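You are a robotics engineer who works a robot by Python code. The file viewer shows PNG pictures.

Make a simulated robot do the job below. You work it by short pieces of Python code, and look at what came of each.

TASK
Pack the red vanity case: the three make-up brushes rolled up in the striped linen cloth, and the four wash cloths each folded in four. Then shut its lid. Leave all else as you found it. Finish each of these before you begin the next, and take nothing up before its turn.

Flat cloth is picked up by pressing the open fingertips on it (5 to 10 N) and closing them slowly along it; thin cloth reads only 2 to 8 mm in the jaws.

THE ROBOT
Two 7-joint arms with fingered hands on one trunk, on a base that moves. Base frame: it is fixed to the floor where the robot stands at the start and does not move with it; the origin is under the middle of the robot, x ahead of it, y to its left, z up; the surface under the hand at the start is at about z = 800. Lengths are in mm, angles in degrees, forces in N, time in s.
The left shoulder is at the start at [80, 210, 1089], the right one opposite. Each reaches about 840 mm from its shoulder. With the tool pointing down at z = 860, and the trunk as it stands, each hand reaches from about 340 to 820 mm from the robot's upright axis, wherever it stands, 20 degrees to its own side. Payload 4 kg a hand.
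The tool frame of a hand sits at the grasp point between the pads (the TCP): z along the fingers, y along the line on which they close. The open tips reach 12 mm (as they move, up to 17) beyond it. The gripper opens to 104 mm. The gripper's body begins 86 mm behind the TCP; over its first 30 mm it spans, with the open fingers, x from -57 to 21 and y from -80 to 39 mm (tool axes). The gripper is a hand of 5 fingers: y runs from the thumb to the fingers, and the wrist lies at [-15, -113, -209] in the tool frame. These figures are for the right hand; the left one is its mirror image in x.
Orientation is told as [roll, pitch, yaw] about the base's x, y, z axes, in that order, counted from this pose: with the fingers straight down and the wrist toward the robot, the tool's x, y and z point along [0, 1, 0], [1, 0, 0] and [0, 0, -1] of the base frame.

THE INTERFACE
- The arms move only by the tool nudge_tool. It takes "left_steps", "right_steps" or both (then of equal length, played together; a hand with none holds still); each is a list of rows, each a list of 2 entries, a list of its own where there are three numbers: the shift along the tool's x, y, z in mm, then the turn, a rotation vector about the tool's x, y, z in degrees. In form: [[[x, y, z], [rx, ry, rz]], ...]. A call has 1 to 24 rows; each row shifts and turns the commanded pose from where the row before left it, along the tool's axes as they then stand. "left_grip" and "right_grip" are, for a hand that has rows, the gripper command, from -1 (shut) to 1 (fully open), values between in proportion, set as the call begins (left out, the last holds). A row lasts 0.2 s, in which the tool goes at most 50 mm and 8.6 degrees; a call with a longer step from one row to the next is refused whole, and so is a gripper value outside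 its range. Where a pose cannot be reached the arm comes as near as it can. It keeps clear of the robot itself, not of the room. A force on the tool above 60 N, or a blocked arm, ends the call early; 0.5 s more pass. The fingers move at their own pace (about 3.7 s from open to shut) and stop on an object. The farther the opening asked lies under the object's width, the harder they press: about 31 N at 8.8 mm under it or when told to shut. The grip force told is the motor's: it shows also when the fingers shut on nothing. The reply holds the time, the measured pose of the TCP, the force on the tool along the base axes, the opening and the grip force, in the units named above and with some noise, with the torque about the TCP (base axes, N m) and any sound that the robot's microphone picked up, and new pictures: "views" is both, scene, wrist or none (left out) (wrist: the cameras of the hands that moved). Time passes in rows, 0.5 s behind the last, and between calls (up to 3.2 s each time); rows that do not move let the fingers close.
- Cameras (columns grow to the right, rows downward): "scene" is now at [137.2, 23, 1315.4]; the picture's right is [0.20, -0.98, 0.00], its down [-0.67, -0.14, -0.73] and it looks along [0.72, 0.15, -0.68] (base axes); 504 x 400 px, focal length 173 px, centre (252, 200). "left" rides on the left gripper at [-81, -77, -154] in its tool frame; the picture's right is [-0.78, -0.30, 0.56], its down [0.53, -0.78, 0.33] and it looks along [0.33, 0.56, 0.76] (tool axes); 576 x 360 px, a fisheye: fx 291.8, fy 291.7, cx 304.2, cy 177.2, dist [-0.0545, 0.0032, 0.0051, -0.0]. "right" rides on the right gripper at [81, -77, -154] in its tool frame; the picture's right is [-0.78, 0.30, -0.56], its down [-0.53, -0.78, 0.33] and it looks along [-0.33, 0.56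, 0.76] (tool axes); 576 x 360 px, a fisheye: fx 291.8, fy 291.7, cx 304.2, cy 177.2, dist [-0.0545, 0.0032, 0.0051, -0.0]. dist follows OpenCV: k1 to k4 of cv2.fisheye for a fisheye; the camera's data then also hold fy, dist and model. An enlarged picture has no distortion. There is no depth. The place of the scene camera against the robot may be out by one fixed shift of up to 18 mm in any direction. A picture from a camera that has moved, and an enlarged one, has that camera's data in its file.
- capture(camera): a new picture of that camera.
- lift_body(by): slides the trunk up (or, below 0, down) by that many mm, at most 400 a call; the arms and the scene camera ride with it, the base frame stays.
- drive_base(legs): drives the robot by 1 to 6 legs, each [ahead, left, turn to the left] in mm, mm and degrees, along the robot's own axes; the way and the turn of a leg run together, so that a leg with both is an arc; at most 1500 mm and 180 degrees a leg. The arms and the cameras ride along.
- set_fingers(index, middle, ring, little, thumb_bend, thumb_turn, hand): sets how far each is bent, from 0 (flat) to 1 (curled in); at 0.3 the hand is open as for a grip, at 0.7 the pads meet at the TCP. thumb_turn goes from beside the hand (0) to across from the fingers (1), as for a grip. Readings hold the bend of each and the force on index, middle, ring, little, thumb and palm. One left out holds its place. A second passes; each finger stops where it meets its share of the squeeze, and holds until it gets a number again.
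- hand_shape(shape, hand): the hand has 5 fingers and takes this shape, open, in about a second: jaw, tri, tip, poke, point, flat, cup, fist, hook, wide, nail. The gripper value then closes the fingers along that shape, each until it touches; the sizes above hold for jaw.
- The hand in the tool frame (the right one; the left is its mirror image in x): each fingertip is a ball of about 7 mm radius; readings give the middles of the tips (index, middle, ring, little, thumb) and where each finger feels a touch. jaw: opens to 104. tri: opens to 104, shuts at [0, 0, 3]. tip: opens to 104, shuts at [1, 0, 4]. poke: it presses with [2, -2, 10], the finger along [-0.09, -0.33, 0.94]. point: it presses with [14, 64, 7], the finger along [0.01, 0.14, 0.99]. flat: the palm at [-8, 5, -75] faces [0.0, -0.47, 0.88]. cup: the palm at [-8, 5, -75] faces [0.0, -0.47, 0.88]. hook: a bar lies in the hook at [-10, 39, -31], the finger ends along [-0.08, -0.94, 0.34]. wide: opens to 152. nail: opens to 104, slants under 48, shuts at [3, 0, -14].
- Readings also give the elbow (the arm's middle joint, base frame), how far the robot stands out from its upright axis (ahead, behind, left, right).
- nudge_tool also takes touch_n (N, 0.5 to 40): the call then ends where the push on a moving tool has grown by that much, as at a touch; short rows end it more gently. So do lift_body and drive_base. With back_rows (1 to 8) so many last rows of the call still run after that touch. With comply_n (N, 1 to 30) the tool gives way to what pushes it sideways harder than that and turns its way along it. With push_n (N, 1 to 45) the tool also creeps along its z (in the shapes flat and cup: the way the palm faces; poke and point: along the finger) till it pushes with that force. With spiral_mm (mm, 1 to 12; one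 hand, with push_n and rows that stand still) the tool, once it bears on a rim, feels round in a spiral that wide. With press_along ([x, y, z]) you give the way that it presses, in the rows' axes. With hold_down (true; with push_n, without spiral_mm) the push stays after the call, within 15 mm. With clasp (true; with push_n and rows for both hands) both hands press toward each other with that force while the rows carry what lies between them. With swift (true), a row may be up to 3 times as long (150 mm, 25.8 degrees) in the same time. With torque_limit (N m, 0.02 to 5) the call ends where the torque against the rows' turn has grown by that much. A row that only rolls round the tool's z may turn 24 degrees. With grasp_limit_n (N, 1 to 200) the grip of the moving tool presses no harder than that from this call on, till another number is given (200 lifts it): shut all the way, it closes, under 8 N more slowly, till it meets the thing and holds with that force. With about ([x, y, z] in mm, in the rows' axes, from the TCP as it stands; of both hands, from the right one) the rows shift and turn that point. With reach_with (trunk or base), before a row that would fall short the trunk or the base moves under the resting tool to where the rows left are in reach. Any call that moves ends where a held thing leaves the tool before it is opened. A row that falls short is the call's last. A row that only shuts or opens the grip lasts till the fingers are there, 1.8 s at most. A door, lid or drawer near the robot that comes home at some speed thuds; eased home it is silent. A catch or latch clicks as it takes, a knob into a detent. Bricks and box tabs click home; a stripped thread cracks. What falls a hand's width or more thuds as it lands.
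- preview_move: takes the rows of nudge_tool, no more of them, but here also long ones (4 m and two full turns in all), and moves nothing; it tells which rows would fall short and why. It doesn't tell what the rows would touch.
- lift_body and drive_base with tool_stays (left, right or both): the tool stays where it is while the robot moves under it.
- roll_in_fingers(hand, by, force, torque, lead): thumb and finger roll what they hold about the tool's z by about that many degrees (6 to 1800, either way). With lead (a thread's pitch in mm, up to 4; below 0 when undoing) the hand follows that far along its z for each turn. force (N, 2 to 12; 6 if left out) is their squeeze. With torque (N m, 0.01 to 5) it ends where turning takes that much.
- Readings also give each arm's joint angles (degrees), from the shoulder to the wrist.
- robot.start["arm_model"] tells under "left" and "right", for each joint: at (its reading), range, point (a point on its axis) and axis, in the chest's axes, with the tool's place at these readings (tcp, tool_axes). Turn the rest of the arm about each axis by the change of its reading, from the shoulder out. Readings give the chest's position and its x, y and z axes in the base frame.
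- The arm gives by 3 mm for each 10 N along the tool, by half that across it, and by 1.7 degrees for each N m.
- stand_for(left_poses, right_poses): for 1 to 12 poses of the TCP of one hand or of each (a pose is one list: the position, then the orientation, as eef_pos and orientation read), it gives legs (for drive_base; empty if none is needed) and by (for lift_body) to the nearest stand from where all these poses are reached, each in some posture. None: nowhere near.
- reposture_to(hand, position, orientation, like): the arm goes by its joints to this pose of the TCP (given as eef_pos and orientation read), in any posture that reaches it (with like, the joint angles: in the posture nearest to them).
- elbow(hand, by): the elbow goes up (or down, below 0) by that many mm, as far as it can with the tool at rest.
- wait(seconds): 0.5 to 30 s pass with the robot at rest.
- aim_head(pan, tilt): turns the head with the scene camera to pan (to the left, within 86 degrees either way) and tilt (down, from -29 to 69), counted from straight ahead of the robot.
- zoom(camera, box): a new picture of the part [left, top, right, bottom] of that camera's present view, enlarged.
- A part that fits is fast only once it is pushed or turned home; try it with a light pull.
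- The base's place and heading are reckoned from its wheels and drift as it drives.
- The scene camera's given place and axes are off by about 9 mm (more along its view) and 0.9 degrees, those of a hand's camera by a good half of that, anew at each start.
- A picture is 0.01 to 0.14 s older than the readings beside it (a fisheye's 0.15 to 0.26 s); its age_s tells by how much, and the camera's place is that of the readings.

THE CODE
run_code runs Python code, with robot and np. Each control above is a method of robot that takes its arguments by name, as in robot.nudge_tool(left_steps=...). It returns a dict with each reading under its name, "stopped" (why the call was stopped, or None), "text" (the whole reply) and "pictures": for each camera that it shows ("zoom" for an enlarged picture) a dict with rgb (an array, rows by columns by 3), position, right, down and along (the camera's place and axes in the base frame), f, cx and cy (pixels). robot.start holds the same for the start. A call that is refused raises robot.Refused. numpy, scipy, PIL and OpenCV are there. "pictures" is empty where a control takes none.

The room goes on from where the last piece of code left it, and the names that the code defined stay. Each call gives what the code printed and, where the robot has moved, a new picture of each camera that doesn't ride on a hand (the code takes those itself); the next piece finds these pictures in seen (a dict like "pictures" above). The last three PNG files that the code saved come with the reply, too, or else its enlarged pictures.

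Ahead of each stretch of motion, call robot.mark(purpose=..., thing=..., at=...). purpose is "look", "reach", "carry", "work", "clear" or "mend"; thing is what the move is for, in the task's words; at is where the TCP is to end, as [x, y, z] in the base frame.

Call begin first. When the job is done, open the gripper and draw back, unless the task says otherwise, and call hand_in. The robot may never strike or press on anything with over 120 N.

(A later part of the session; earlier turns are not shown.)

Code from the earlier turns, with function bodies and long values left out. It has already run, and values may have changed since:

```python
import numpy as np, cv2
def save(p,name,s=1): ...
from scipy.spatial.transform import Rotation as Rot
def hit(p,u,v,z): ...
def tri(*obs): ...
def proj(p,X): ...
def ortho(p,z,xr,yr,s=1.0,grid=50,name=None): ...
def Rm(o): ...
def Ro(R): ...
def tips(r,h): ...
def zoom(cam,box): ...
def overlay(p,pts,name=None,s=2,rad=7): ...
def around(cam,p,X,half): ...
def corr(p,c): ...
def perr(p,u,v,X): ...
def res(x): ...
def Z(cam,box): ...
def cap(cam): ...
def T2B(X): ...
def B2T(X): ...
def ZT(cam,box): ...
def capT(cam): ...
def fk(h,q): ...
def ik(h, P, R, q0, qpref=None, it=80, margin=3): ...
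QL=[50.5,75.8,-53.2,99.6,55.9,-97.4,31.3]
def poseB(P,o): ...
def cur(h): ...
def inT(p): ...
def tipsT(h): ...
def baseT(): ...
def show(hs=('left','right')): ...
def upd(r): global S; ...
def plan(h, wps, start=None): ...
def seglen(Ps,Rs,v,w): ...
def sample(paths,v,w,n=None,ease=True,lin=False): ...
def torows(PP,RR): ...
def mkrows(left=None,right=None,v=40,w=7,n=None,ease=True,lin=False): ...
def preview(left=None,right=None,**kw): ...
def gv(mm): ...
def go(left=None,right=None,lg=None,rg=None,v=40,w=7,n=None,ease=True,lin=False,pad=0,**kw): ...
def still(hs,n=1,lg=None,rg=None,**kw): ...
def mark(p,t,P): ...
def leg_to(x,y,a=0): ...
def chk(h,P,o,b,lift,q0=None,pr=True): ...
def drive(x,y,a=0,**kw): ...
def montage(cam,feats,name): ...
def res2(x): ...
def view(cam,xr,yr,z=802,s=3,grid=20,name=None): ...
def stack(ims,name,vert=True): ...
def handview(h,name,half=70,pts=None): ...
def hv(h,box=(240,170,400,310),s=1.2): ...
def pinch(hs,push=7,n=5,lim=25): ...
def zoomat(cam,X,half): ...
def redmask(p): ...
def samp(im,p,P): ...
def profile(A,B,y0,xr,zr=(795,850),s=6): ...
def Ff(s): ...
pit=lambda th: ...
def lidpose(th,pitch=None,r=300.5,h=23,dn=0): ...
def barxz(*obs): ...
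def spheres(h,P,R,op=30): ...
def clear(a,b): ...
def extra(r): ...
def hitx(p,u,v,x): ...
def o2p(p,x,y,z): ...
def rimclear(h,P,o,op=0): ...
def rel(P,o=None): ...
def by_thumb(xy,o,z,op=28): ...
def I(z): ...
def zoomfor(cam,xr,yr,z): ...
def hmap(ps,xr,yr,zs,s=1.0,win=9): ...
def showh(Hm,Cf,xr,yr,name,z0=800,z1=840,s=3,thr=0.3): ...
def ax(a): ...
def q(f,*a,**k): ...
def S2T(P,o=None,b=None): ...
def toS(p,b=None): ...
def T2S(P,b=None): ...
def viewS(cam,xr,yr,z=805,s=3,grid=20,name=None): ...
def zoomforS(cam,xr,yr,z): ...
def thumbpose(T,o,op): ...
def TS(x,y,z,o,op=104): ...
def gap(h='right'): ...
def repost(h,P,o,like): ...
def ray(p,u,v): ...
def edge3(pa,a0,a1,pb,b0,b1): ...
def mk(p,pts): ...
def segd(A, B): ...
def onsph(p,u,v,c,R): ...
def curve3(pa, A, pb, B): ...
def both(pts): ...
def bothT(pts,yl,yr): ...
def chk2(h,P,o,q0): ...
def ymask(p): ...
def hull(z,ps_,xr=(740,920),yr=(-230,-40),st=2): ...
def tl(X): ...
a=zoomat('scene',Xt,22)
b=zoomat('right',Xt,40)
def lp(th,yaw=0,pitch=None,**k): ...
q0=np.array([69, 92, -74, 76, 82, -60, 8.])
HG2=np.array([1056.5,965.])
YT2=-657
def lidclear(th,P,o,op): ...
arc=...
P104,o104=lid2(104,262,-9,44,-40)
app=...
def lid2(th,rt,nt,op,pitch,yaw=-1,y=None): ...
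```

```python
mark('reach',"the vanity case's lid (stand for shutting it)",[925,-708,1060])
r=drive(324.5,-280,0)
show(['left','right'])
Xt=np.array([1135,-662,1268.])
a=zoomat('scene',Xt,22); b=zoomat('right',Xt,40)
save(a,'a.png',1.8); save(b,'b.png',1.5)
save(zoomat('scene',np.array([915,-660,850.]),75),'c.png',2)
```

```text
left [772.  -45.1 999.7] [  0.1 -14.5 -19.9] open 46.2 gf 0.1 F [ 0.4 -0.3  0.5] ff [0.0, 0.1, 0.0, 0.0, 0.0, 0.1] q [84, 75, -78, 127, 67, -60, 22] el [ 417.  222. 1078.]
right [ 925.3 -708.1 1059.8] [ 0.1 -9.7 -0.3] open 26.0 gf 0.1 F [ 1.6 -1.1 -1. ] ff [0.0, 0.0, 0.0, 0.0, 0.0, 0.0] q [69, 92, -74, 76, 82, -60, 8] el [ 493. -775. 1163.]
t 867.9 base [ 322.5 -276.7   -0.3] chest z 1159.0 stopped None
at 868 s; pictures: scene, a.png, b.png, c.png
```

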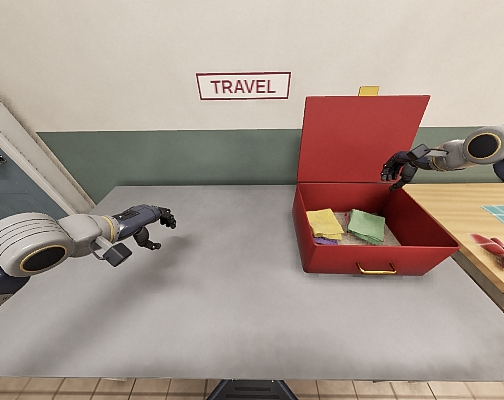

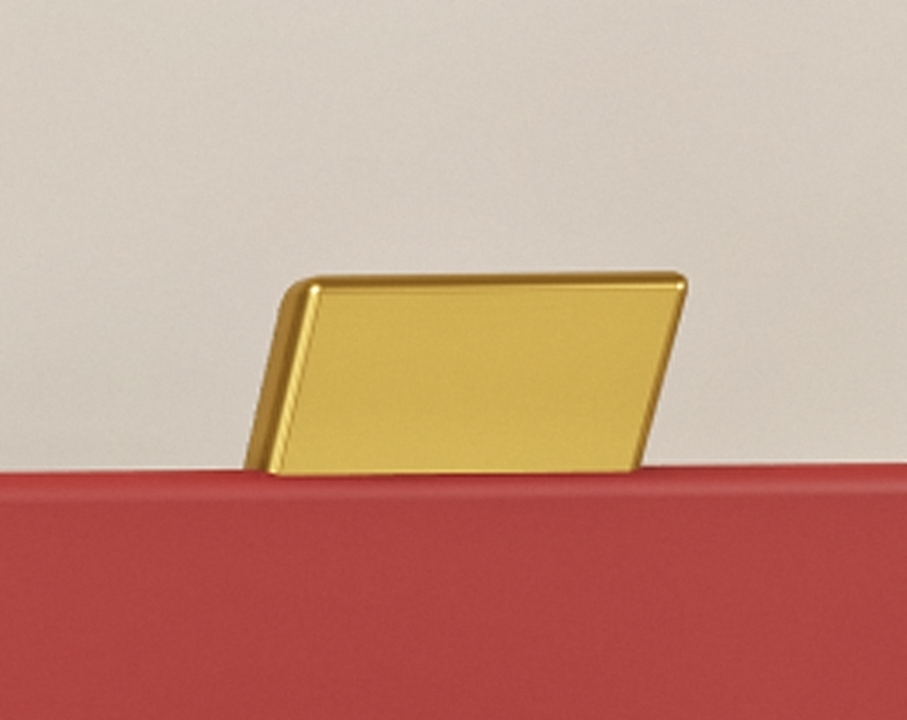

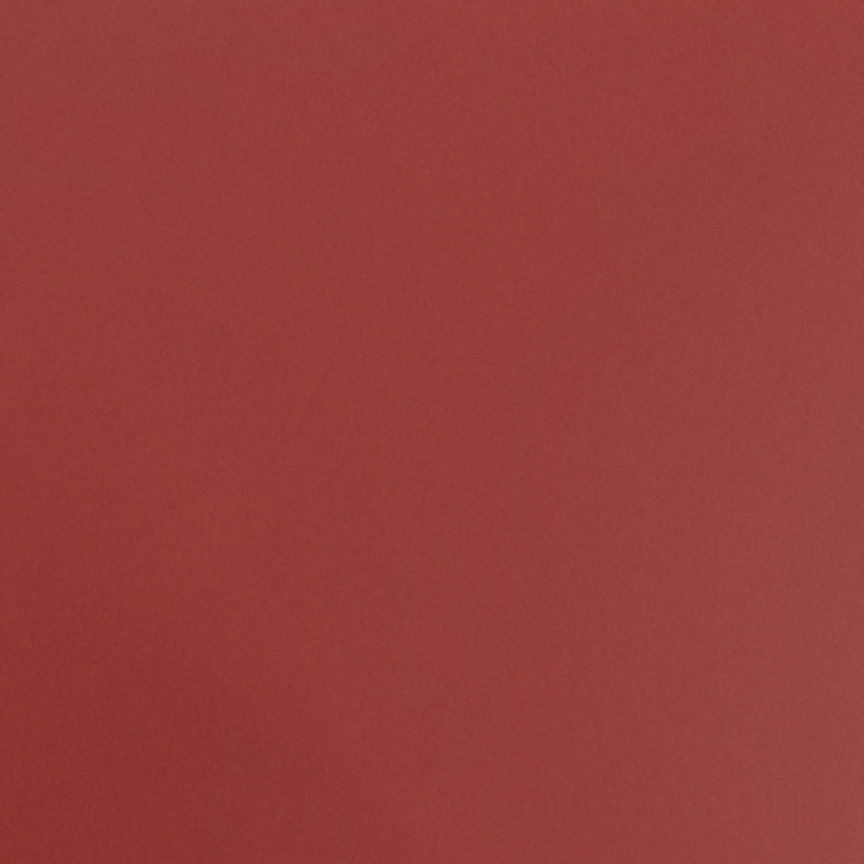

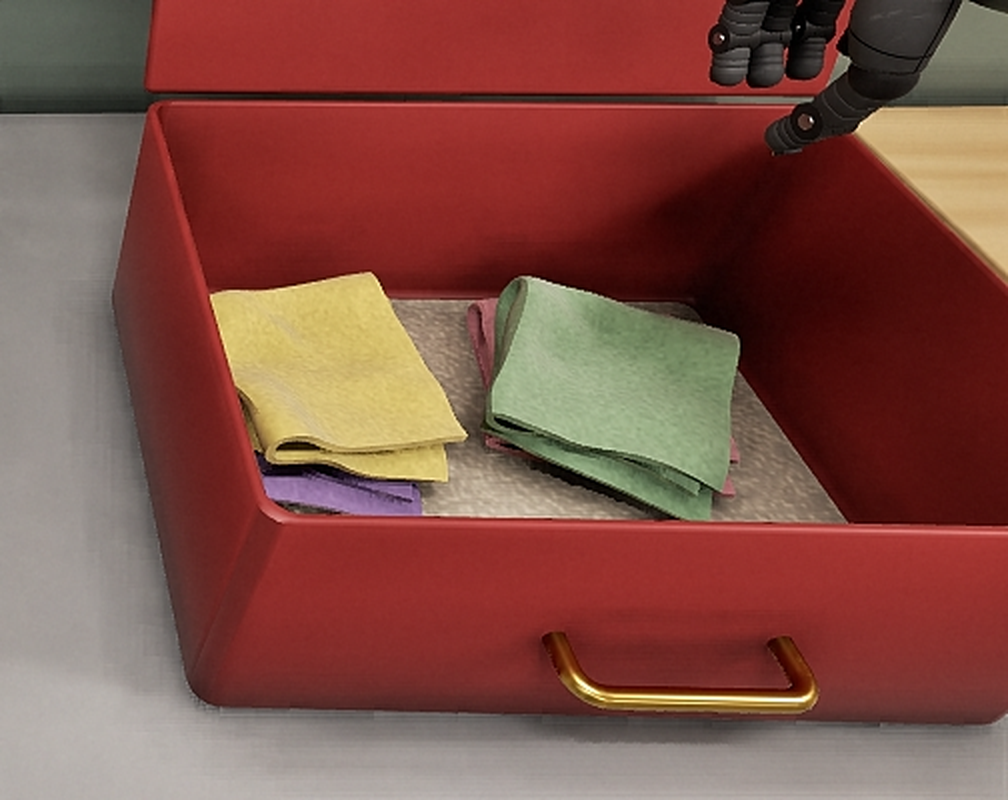

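```python
print('pred',np.array(proj(a,np.array([1136.7,-634.3,1279.7])))*1.8,np.array(proj(a,np.array([1135.2,-690.2,1280.])))*1.8,'seen (314,285) (683,280)')
o_,d_=ray(a,314/1.8,285/1.8); print(o_+d_*(1136.7-o_[0])/d_[0])
c=zoomat('scene',np.array([915,-660,850.]),75)
for u,v in [(285,518),(650,524),(1000,532)]: print('front rim top',hit(c,u/2,v/2,963).round(1))
for u,v in [(165,104),(700,106)]: print('back rim top',hit(c,u/2,v/2,963).round(1))
save(capT('right'),'a.png',1.6)
```

```text
pred [315.3 287.7] [685.6 281.1] seen (314,285) (683,280)
[1136.7 -634.  1280.1]
front rim top [ 763.2 -465.6  963. ]
front rim top [ 759.5 -614.   963. ]
front rim top [ 754.9 -752.8  963. ]
back rim top [1054.6 -474.5  963. ]
back rim top [1047.6 -790.5  963. ]
at 868 s; pictures: a.png
```

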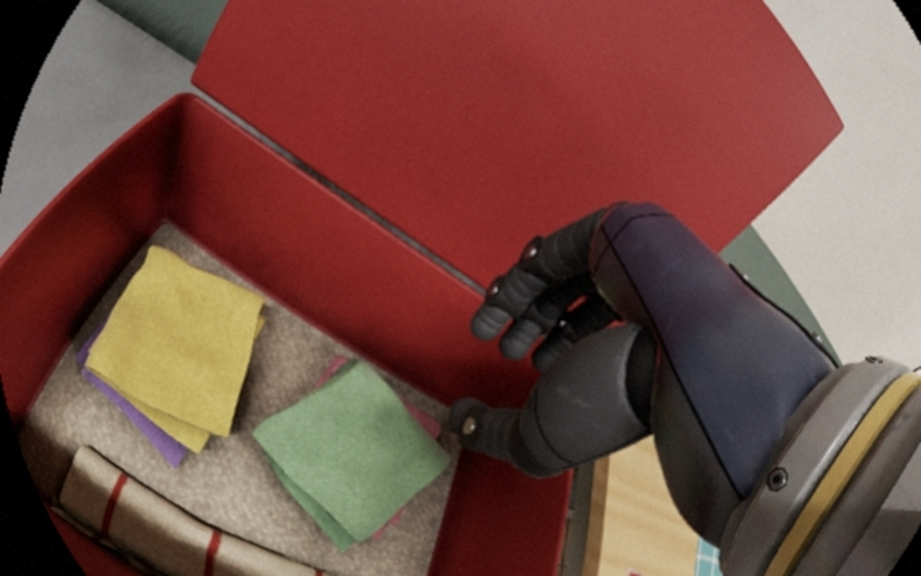

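```python
P104,o104=lid2(104,262,-9,44,-40)
app=[(np.array([975,-680,1190.]),[0,-28,-1]),(np.array([1072,-659,1279.]),[0,-40,-1]),(np.array([1123,-657,1274.]),[0,-40,-1]),(P104,o104)]
pv=q(preview,None,app).split('\n')[0]; print(pv)
Ps_,Rs_=sample({'right':plan('right',app)},20,5,30)['right']
print([min(v for k,v in lidclear(104,p,Rot.from_matrix(R@Rm([0,0,0]).T).as_euler('xyz',degrees=True),64).items() if k!='tip') for p,R in list(zip(Ps_,Rs_))[12:]])
if pv.startswith('every'):
    mark('reach',"the vanity case's lid (its tab)",P104)
    r=go(right=app,rg=64,v=22,w=5,pad=1)
    show(['right']); print(tipsT('right'))
    save(zoomat('right',Xt,70),'a.png',1.5); save(zoomat('scene',Xt,30),'b.png',1.6)
```

```text
every row is in reach
[np.float64(94.0), np.float64(90.8), np.float64(86.9), np.float64(82.5), np.float64(77.4), np.float64(71.7), np.float64(65.4), np.float64(59.5), np.float64(52.9), np.float64(44.8), np.float64(36.8), np.float64(28.3), np.float64(18.2), np.float64(12.4), np.float64(13.2), np.float64(13.8), np.float64(10.6), np.float64(6.4), np.float64(5.7)]
right [1132.2 -656.6 1242.9] [  0.1 -40.   -1.3] open 63.7 gf 0.0 F [1.3 0.1 2.8] ff [0.5, 0.0, 0.1, 0.0, 0.0, 0.0] q [35, 99, -58, 35, 70, -38, -2] el [ 640. -674. 1196.]
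t 871.9 base [ 322.5 -276.7   -0.3] chest z 1159.3 stopped None
[[1164.5 -651.1 1264.5]
 [1164.7 -667.9 1264.6]
 [1162.  -684.2 1267. ]
 [1155.4 -700.5 1279. ]
 [1103.3 -656.  1214.8]]
at 872 s; pictures: scene, a.png, b.png
```

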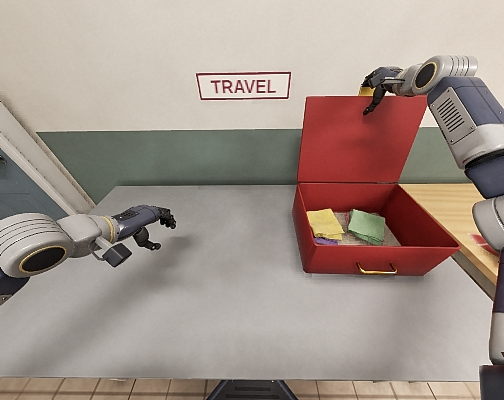

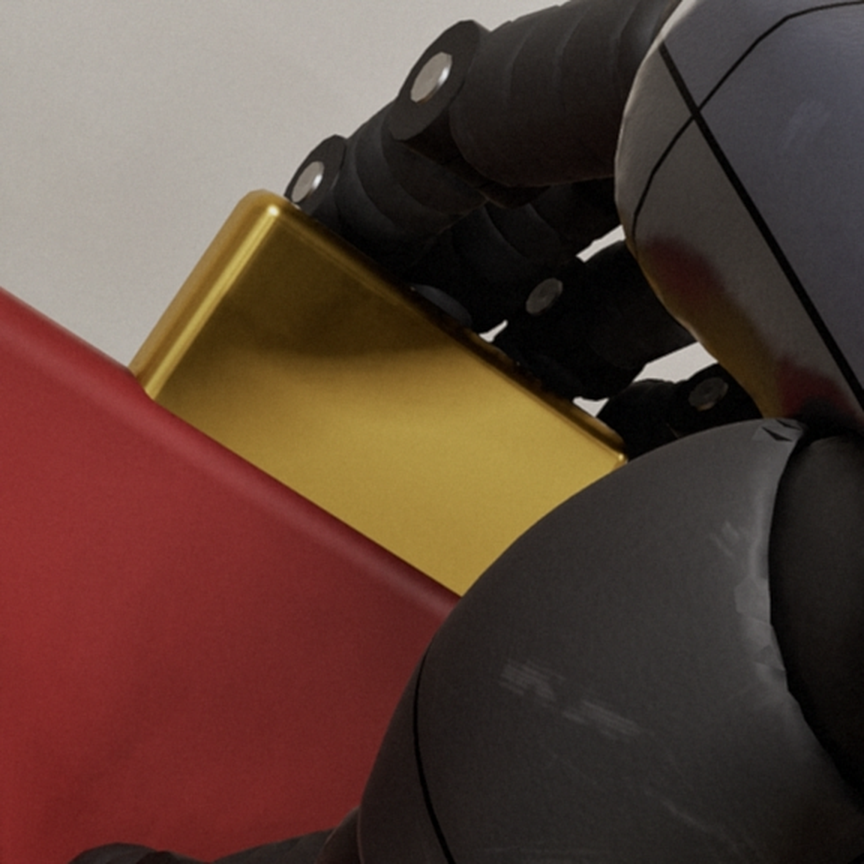

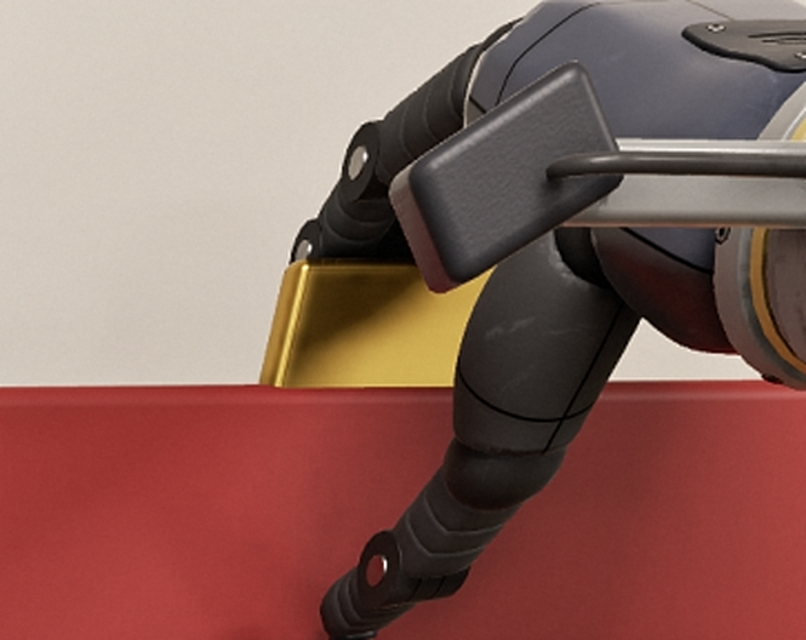

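```python
arc=[(96,263,-9,-40,0),(85,270,-8,-41,3),(72,280,-8,-43,7),(58,290,-8,-45,11),(44,301,-7.5,-47,15),(30,310,-7,-48,19),(18,314,-6.5,-48,21),(9,315,-6.5,-48,22)]
W=[lid2(th,rt,nt,52,p,yw) for th,rt,nt,p,yw in arc]
for (th,*_),(P,o) in zip(arc,W): print(th,P.round(),lidclear(th,P,o,52))
pv=q(preview,None,W).split('\n')[0]; print(pv)
if pv.startswith('every'):
    mark('work',"the vanity case's lid (shut it)",W[-1][0])
    r=go(right=W,rg=52,n=24)
    show(['right']); print(tipsT('right')); print(r['text'][-400:])
    Xc=np.array([755,-657,1000.])
    save(zoomat('right',Xc,100),'a.png',1.5); save(zoomat('left',Xc,40),'b.png',1.4); save(zoomat('scene',Xc,50),'c.png',1.6)
```

```text
96 [1099. -657. 1251.] {'fing': np.float64(11.9), 'tip': (310, 38), 'thumb': np.float64(0.2), 'rest': 36}
85 [1048. -656. 1258.] {'fing': np.float64(23.3), 'tip': (308, 46), 'thumb': np.float64(-0.9), 'rest': 31}
72 [ 985. -654. 1254.] {'fing': np.float64(34.2), 'tip': (308, 52), 'thumb': np.float64(-1.0), 'rest': 35}
58 [ 917. -653. 1233.] {'fing': np.float64(38.3), 'tip': (305, 55), 'thumb': np.float64(-1.0), 'rest': 41}
44 [ 855. -652. 1195.] {'fing': np.float64(39.8), 'tip': (303, 57), 'thumb': np.float64(-1.2), 'rest': 49}
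30 [ 804. -650. 1141.] {'fing': np.float64(38.6), 'tip': (299, 56), 'thumb': np.float64(0.0), 'rest': 55}
18 [ 775. -650. 1083.] {'fing': np.float64(35.3), 'tip': (291, 52), 'thumb': np.float64(-0.4), 'rest': 58}
9 [ 763. -649. 1035.] {'fing': np.float64(30.9), 'tip': (283, 48), 'thumb': np.float64(-0.4), 'rest': 59}
every row is in reach
right [ 762.8 -651.7 1034.4] [ -0.2 -48.2  22.3] open 52.0 gf 0.1 F [-0.3  2.   1.1] ff [0.0, 0.0, 0.0, 0.0, 1.3, 0.1] q [92, 26, -37, 110, 91, -75, -47] el [ 391. -606.  884.]
t 877.2 base [ 322.5 -276.6   -0.3] chest z 1159.4 stopped None
[[ 783.8 -636.6 1056.3]
 [ 789.9 -652.2 1055.9]
 [ 794.9 -668.3 1058.5]
 [ 791.8 -684.  1067.8]
 [ 743.2 -660.2 1007.6]]
.0, -46.8]
right_elbow: [516.0, -503.0, 884.0]
right joints allow a turn about the tool's z of: [110.0, -160.0]
trunk travel left (down, up): [-534.0, 306.0]
robot x, y, heading: [377.0, -196.6, 12.6]
stands out: [500.0, 270.0, 570.0, 530.0]
chest position: [382.6, -195.9, 1159.4]
chest axes: [[0.9755, 0.2199, -0.0014], [-0.2199, 0.9755, -0.0001], [0.0014, 0.0004, 1.0]]
head pan, tilt: [0.0, 42.0]
at 877 s; pictures: scene, a.png, b.png, c.png
```

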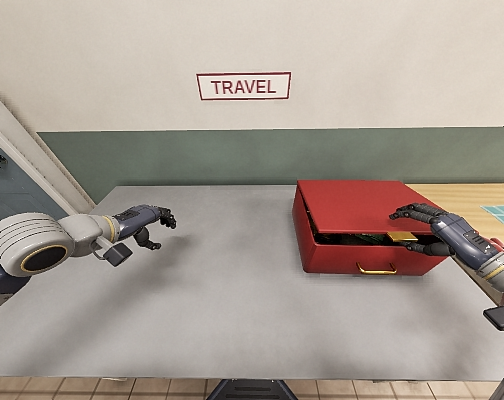

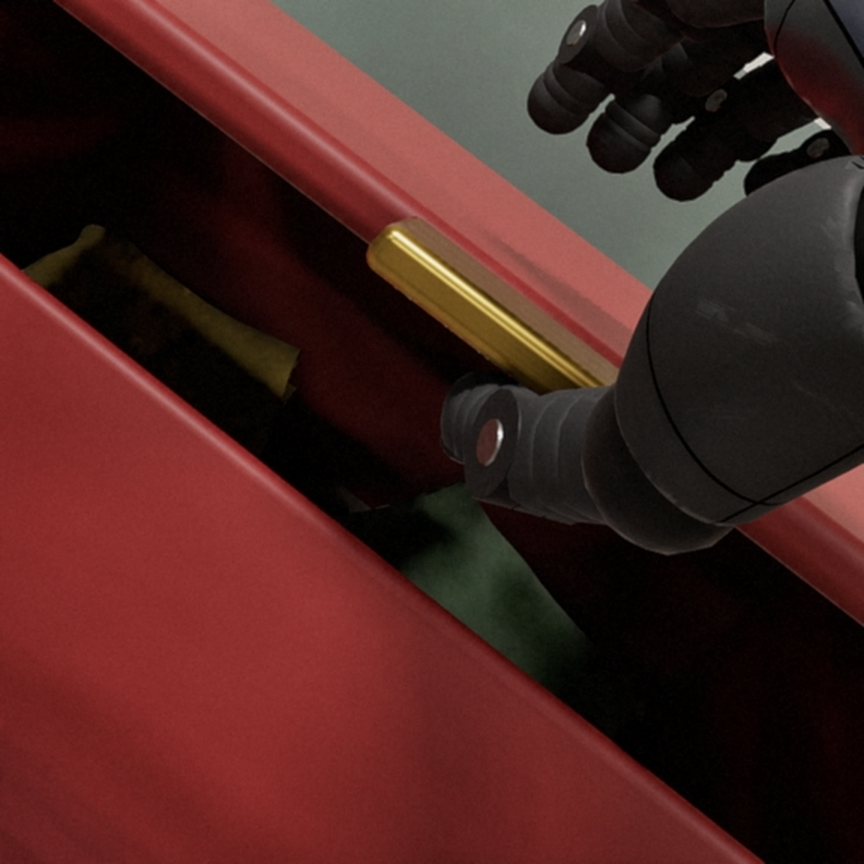

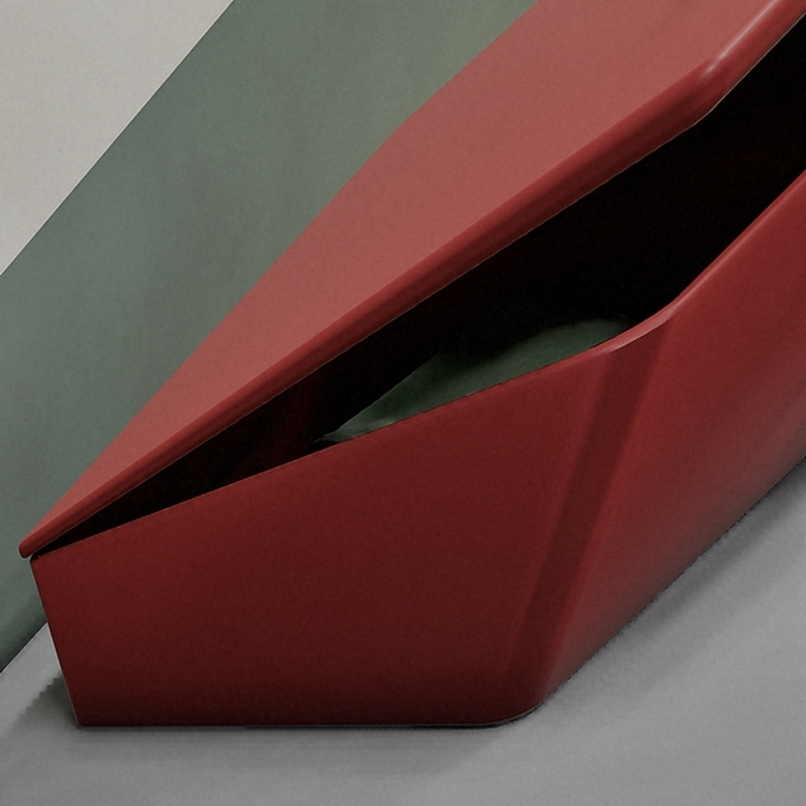

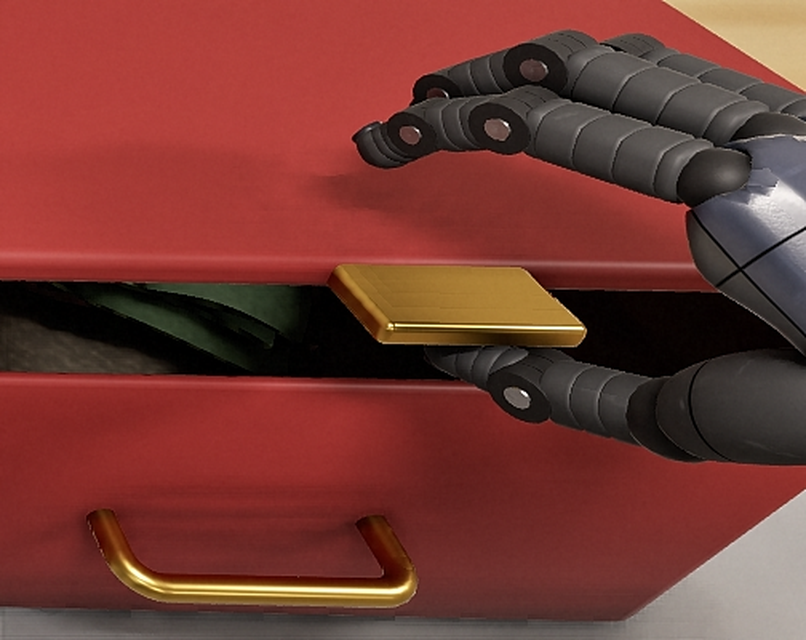

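```python
oC=[0,-48,22]
W=[(np.array([760,-651,1010.]),oC),(np.array([757,-651,990.]),oC),(np.array([753,-651,972.]),oC)]
pv=q(preview,None,W+[(np.array([753,-651,948.]),oC)]).split('\n')[0]; print(pv)
if pv.startswith('every'):
    mark('work',"the vanity case's lid (ease it down)",W[-1][0])
    r=go(right=W,n=10)
    show(['right']); print(tipsT('right')); print([l for l in r['text'].split('\n') if 'sound' in l or 'heard' in l or 'click' in l or 'thud' in l]); print(r['text'][:200])
    Xc=np.array([755,-657,970.])
    g0=zoomat('right',Xc,100); save(g0,'a.png',1.5); l0=zoomat('left',np.array([790,-460,965.]),40); save(l0,'b.png',1.4); s0=zoomat('scene',Xc,50); save(s0,'c.png',1.6)
```

```text
every row is in reach
right [ 751.7 -650.9  973.6] [ -0.1 -47.8  22.1] open 52.7 gf 0.1 F [ 1.5 -0.6  5.2] ff [1.5, 1.0, 0.0, 0.0, 0.1, 0.0] q [88, 15, -30, 107, 88, -82, -59] el [ 398. -546.  865.]
t 879.5 base [ 322.5 -276.6   -0.3] chest z 1159.1 stopped None
[[ 772.9 -634.8  995.7]
 [ 780.  -651.7  996. ]
 [ 784.  -667.5  997.5]
 [ 780.8 -683.3 1006.9]
 [ 732.7 -659.   947.1]]
[]
time_s: 879.5
left_eef_pos: [763.0, 130.5, 999.5]
left_orientation: [0.0, -14.5, -6.9]
left_ft_force: [-0.1, -1.1, -0.3]
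left_torque: [0.26, 0.1, 0.1]
left_opening: 46.2
left_gripper_force: 0.0
left_s
at 880 s; pictures: scene, a.png, b.png, c.png
```

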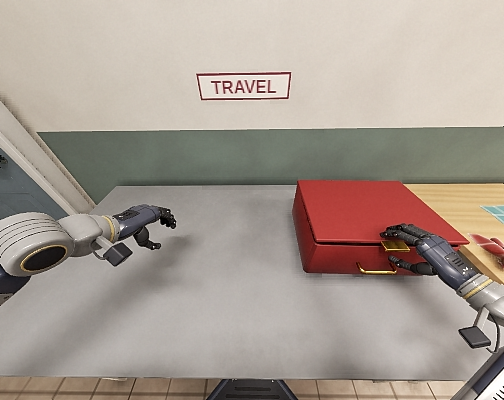

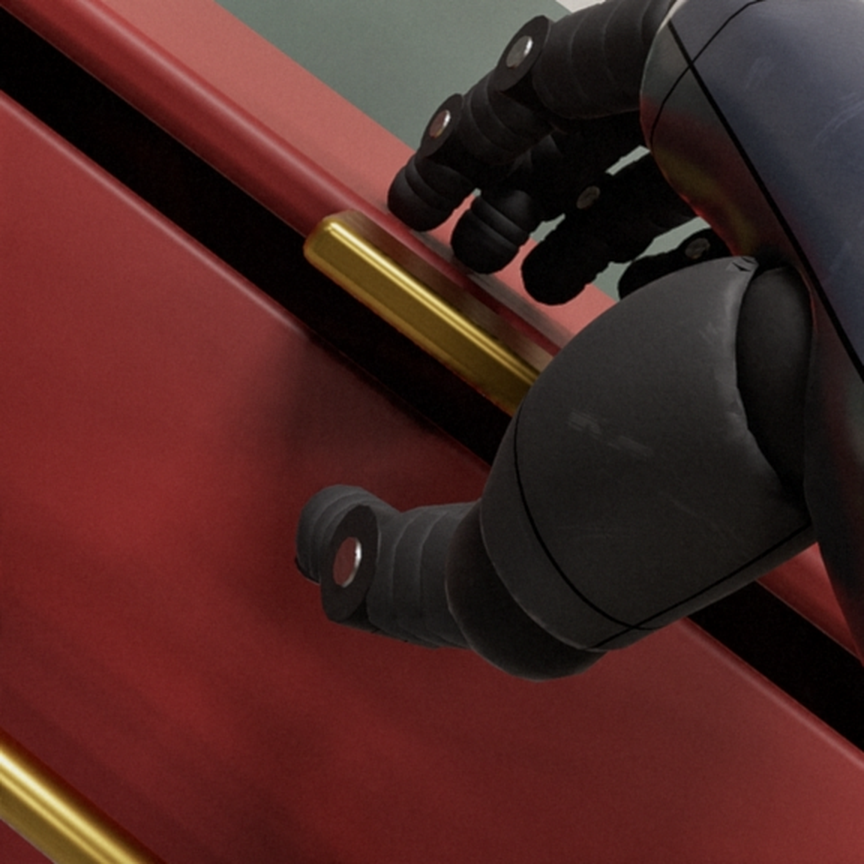

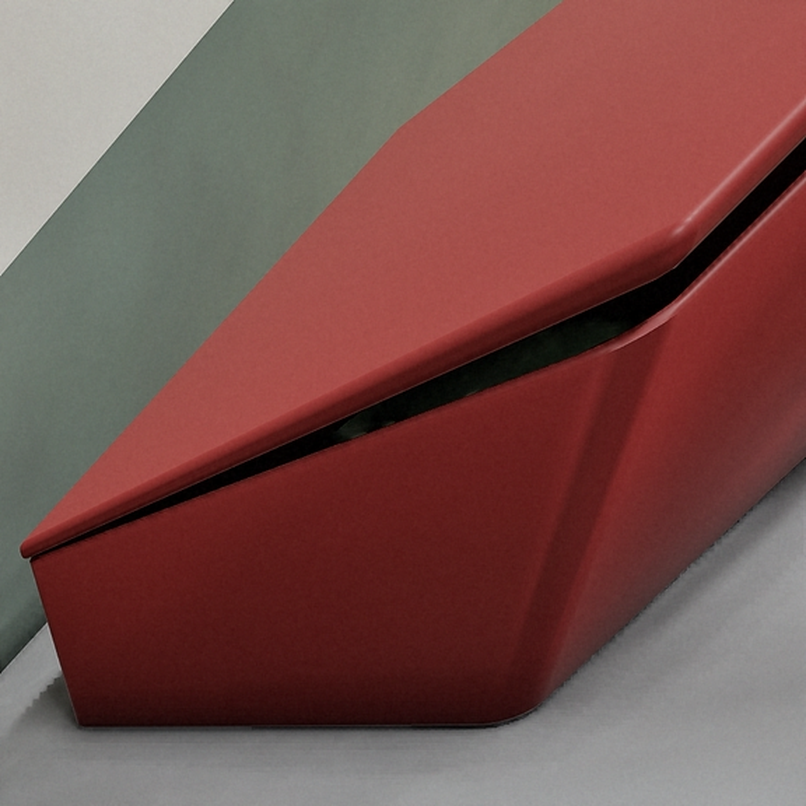

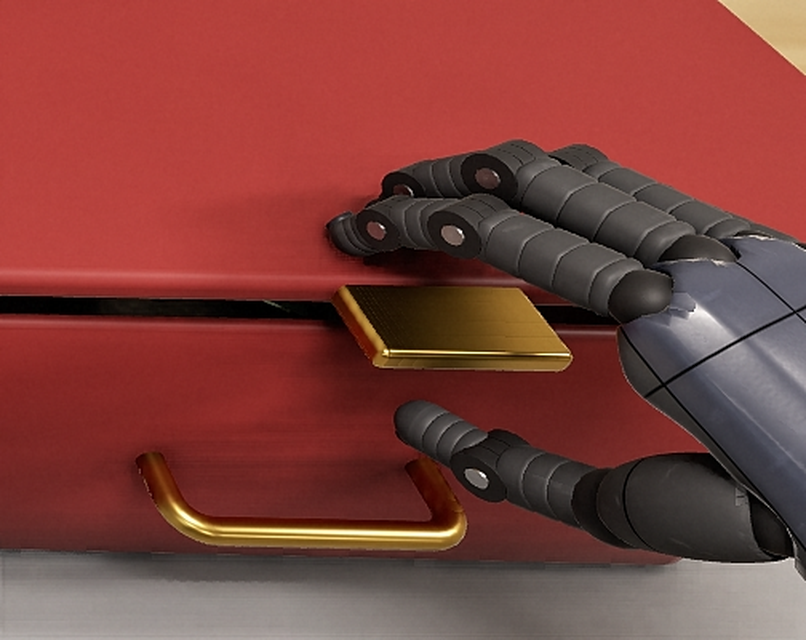

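```python
P=cur('right')[0]
mark('work',"the vanity case's lid (press it home)",P+[0,0,-21])
r=go(right=[(P+[0,0,-21],None)],n=10,ease=False,touch_n=32)
show(['right']); print(tipsT('right')); print({k:v for k,v in r.items() if 'sound' in k or 'hear' in k}); print([l for l in r['text'].split('\n') if any(w in l.lower() for w in('sound','heard','click','thud','stop'))])
g0=zoomat('right',Xc,100); save(g0,'a.png',1.5); l0=zoomat('left',np.array([790,-460,965.]),40); save(l0,'b.png',1.4); s0=zoomat('scene',Xc,50); save(s0,'c.png',1.6)
```

```text
SOUND heard click
right [ 748.7 -651.8  959.9] [ -0.9 -49.   22.5] open 54.7 gf 0.1 F [-3.2 -3.1 17.8] ff [5.2, 10.9, 0.1, 0.0, 0.0, 0.0] q [89, 12, -29, 105, 88, -82, -64] el [ 398. -533.  862.]
t 882.0 base [ 322.4 -276.7   -0.3] chest z 1159.1 stopped None
[[ 770.4 -636.5  983.2]
 [ 777.7 -651.5  984.4]
 [ 780.4 -668.6  984.6]
 [ 776.9 -684.3  993.8]
 [ 729.9 -660.   933.2]]
{'heard': 'click'}
['heard: click']
at 882 s; pictures: scene, a.png, b.png, c.png
```

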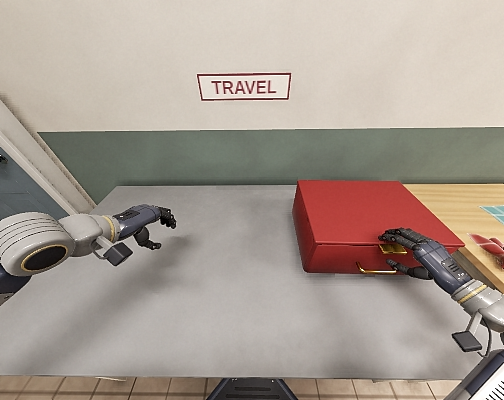

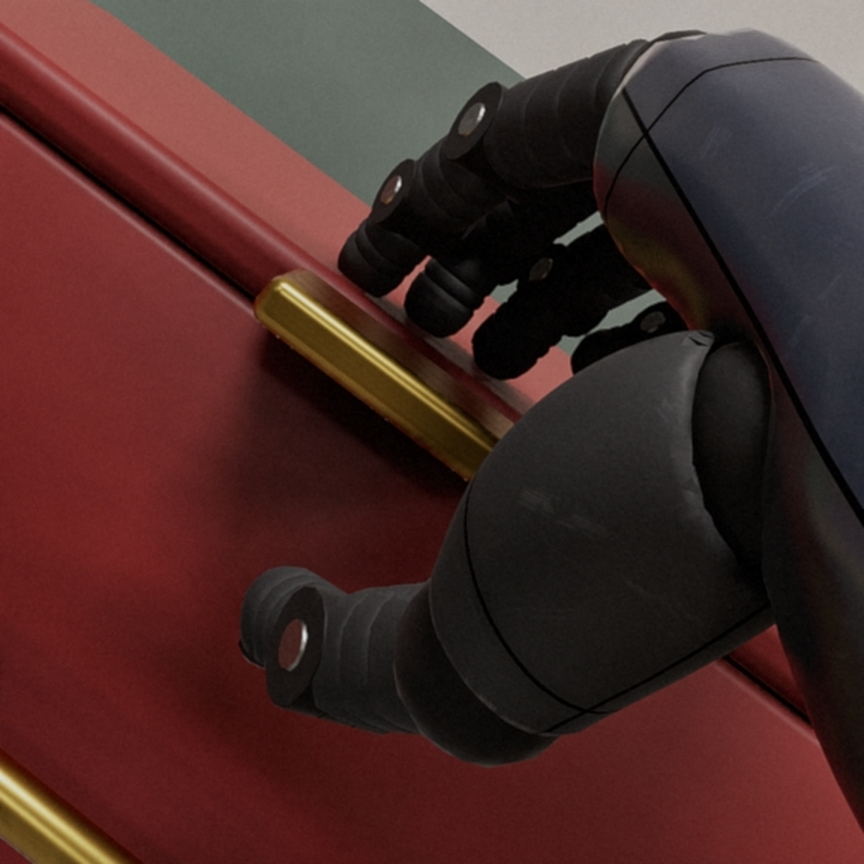

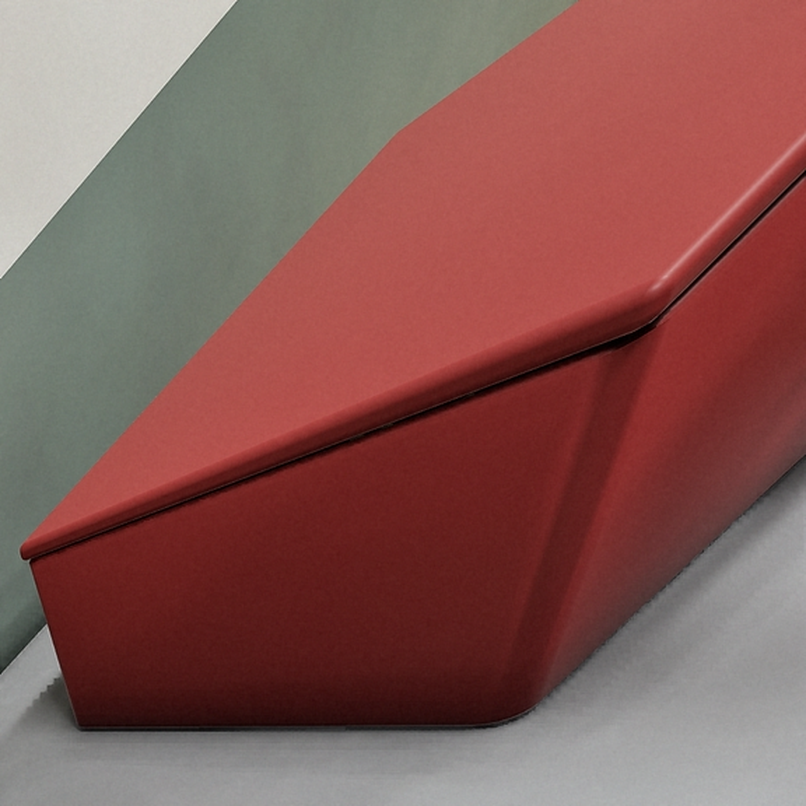

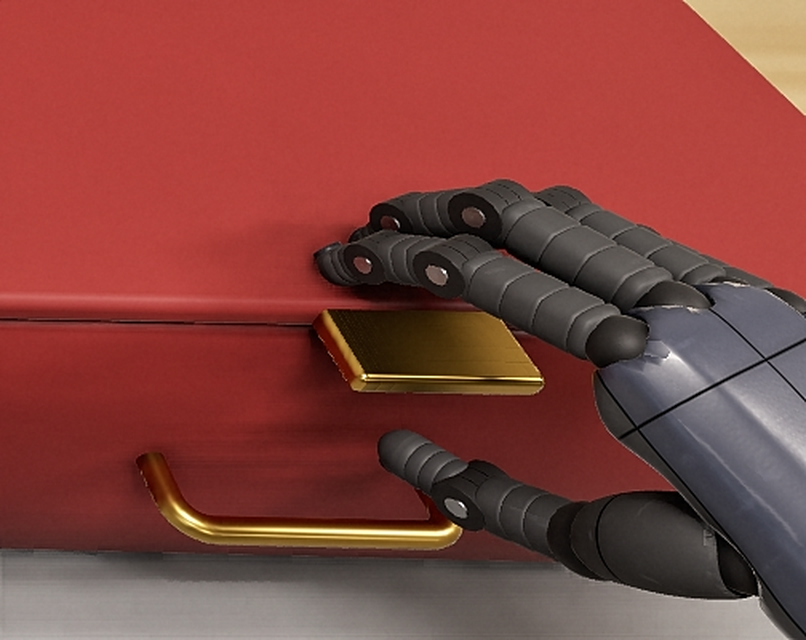

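```python
P=cur('right')[0]
W=[(P+[-6,0,15],[0,-48,22]),(P+[-36,-8,32],[0,-46,24]),(np.array([690,-675,1060.]),[0,-35,24]),(np.array([690,-680,1110.]),[0,-25,22])]
pv=q(preview,None,W).split('\n')[0]; print(pv)
qq=np.array([89, 12, -29, 105, 88, -82, -64.])
for P_,o in W: qq=chk2('right',P_,o,qq)
Ps_,Rs_=sample({'right':plan('right',W)},20,5,20)['right']
print([(lambda d:(d['fing'],d['thumb']))(lidclear(0,p,Rot.from_matrix(R@Rm([0,0,0]).T).as_euler('xyz',degrees=True),56)) for p,R in zip(Ps_,Rs_)])
```

```text
every row is in reach
[ 89.  14. -29. 108.  88. -83. -59.] el [ 390. -545.  864.] wr [ 531. -752. 1031.] rim 243 0
[ 92.  18. -27. 109.  91. -89. -55.] el [ 387. -564.  868.] wr [ 506. -767. 1056.] rim 274 0
[ 91.  38. -26. 112.  93. -95. -34.] el [ 385. -660.  913.] wr [ 499. -775. 1166.] rim 325 0
[ 88.  57. -26. 109.  93. -98. -19.] el [ 396. -729.  978.] wr [ 515. -765. 1252.] rim 343 0
[(np.float64(1.6), np.float64(27.0)), (np.float64(6.8), np.float64(21.7)), (np.float64(15.0), np.float64(14.3)), (np.float64(20.2), np.float64(12.5)), (np.float64(24.1), np.float64(17.2)), (np.float64(27.6), np.float64(24.7)), (np.float64(32.1), np.float64(30.9)), (np.float64(37.7), np.float64(35.8)), (np.float64(44.4), np.float64(40.7)), (np.float64(52.0), np.float64(46.6)), (np.float64(60.3), np.float64(53.3)), (np.float64(69.1), np.float64(60.6)), (np.float64(78.0), np.float64(68.2)), (np.float64(86.8), np.float64(75.8)), (np.float64(95.2), np.float64(83.0)), (np.float64(103.0), np.float64(90.5)), (np.float64(111.0), np.float64(98.4)), (np.float64(119.1), np.float64(106.8)), (np.float64(127.3), np.float64(115.5)), (np.float64(135.6), np.float64(124.5)), (np.float64(139.3), np.float64(128.6))]
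at 882 s; pictures: scene
```

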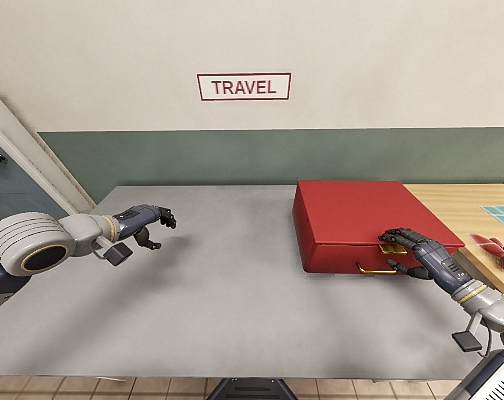

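```python
mark('clear',"the vanity case's lid",W[-1][0])
r=go(right=W,rg=90,v=16,w=4,pad=3)
show(['left','right']); print(r.get('heard'))
s0=zoomat('scene',np.array([860,-660,930.]),100); save(s0,'a.png',1.8)
l0=zoomat('left',np.array([790,-460,965.]),40); save(l0,'b.png',1.3)
save(capT('right'),'c.png',1.7)
```

```text
left [771.9 -44.6 999.7] [  0.1 -14.5 -19.8] open 46.2 gf 0.0 F [ 0.2  0.1 -0.7] ff [0.0, 0.0, 0.0, 0.1, 0.1, 0.0] q [84, 75, -78, 126, 67, -60, 22] el [ 418.  223. 1078.]
right [ 697.  -679.7 1102.1] [  0.8 -23.6  21.8] open 90.4 gf 0.0 F [ 0.7 -0.9  0. ] ff [0.1, 0.1, 0.0, 0.1, 0.0, 0.0] q [87, 56, -24, 109, 91, -100, -19] el [ 411. -725.  975.]
t 885.2 base [ 322.5 -276.6   -0.3] chest z 1158.2 stopped None
None
at 885 s; pictures: scene, a.png, b.png, c.png
```

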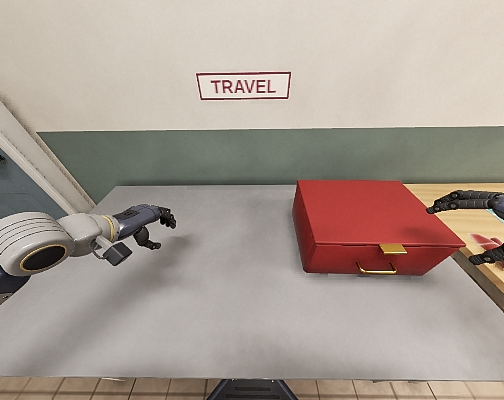

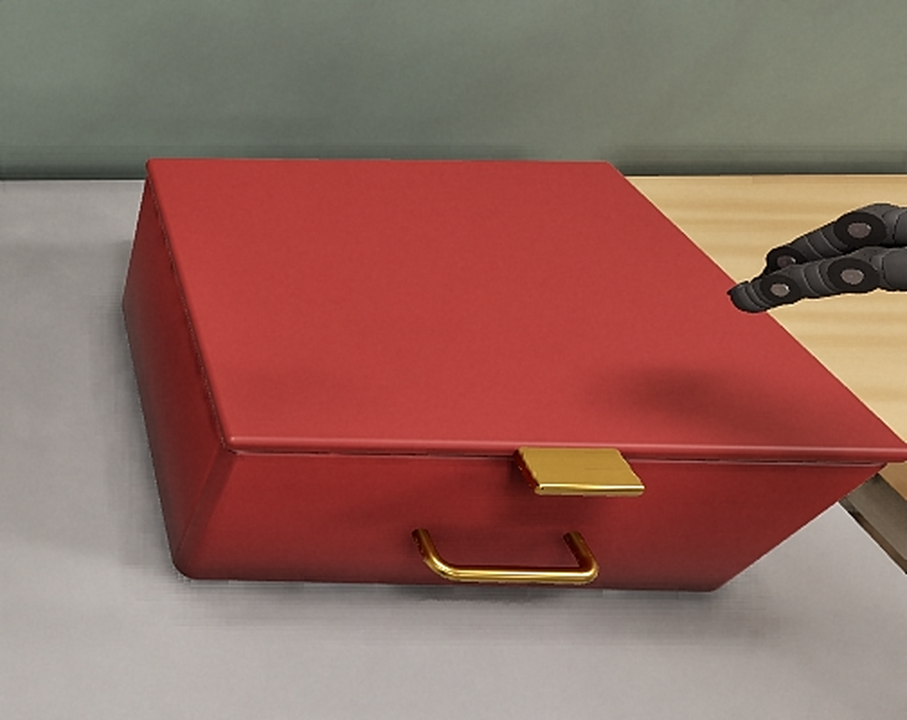

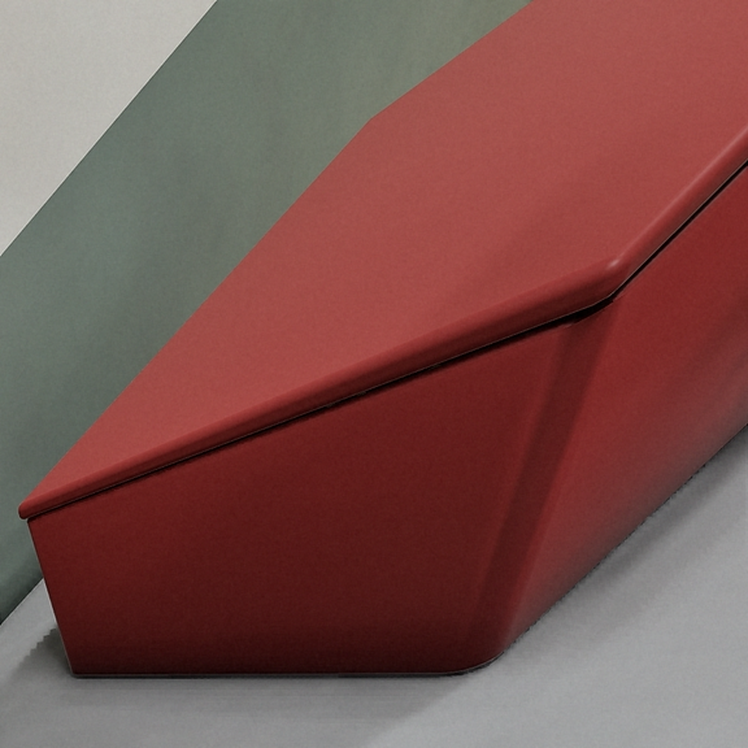

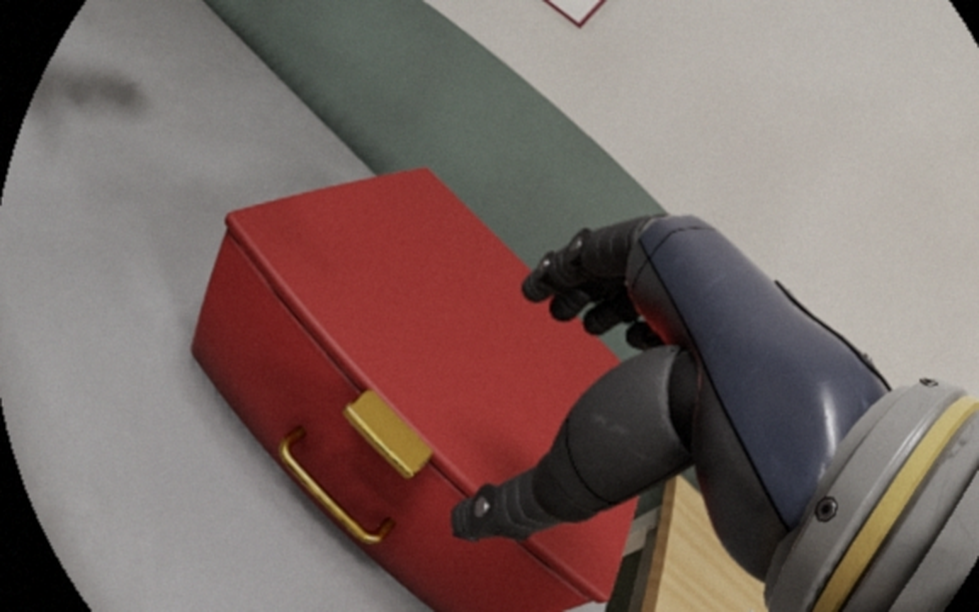

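Request:
hand_in()

```text
Handed in.
```

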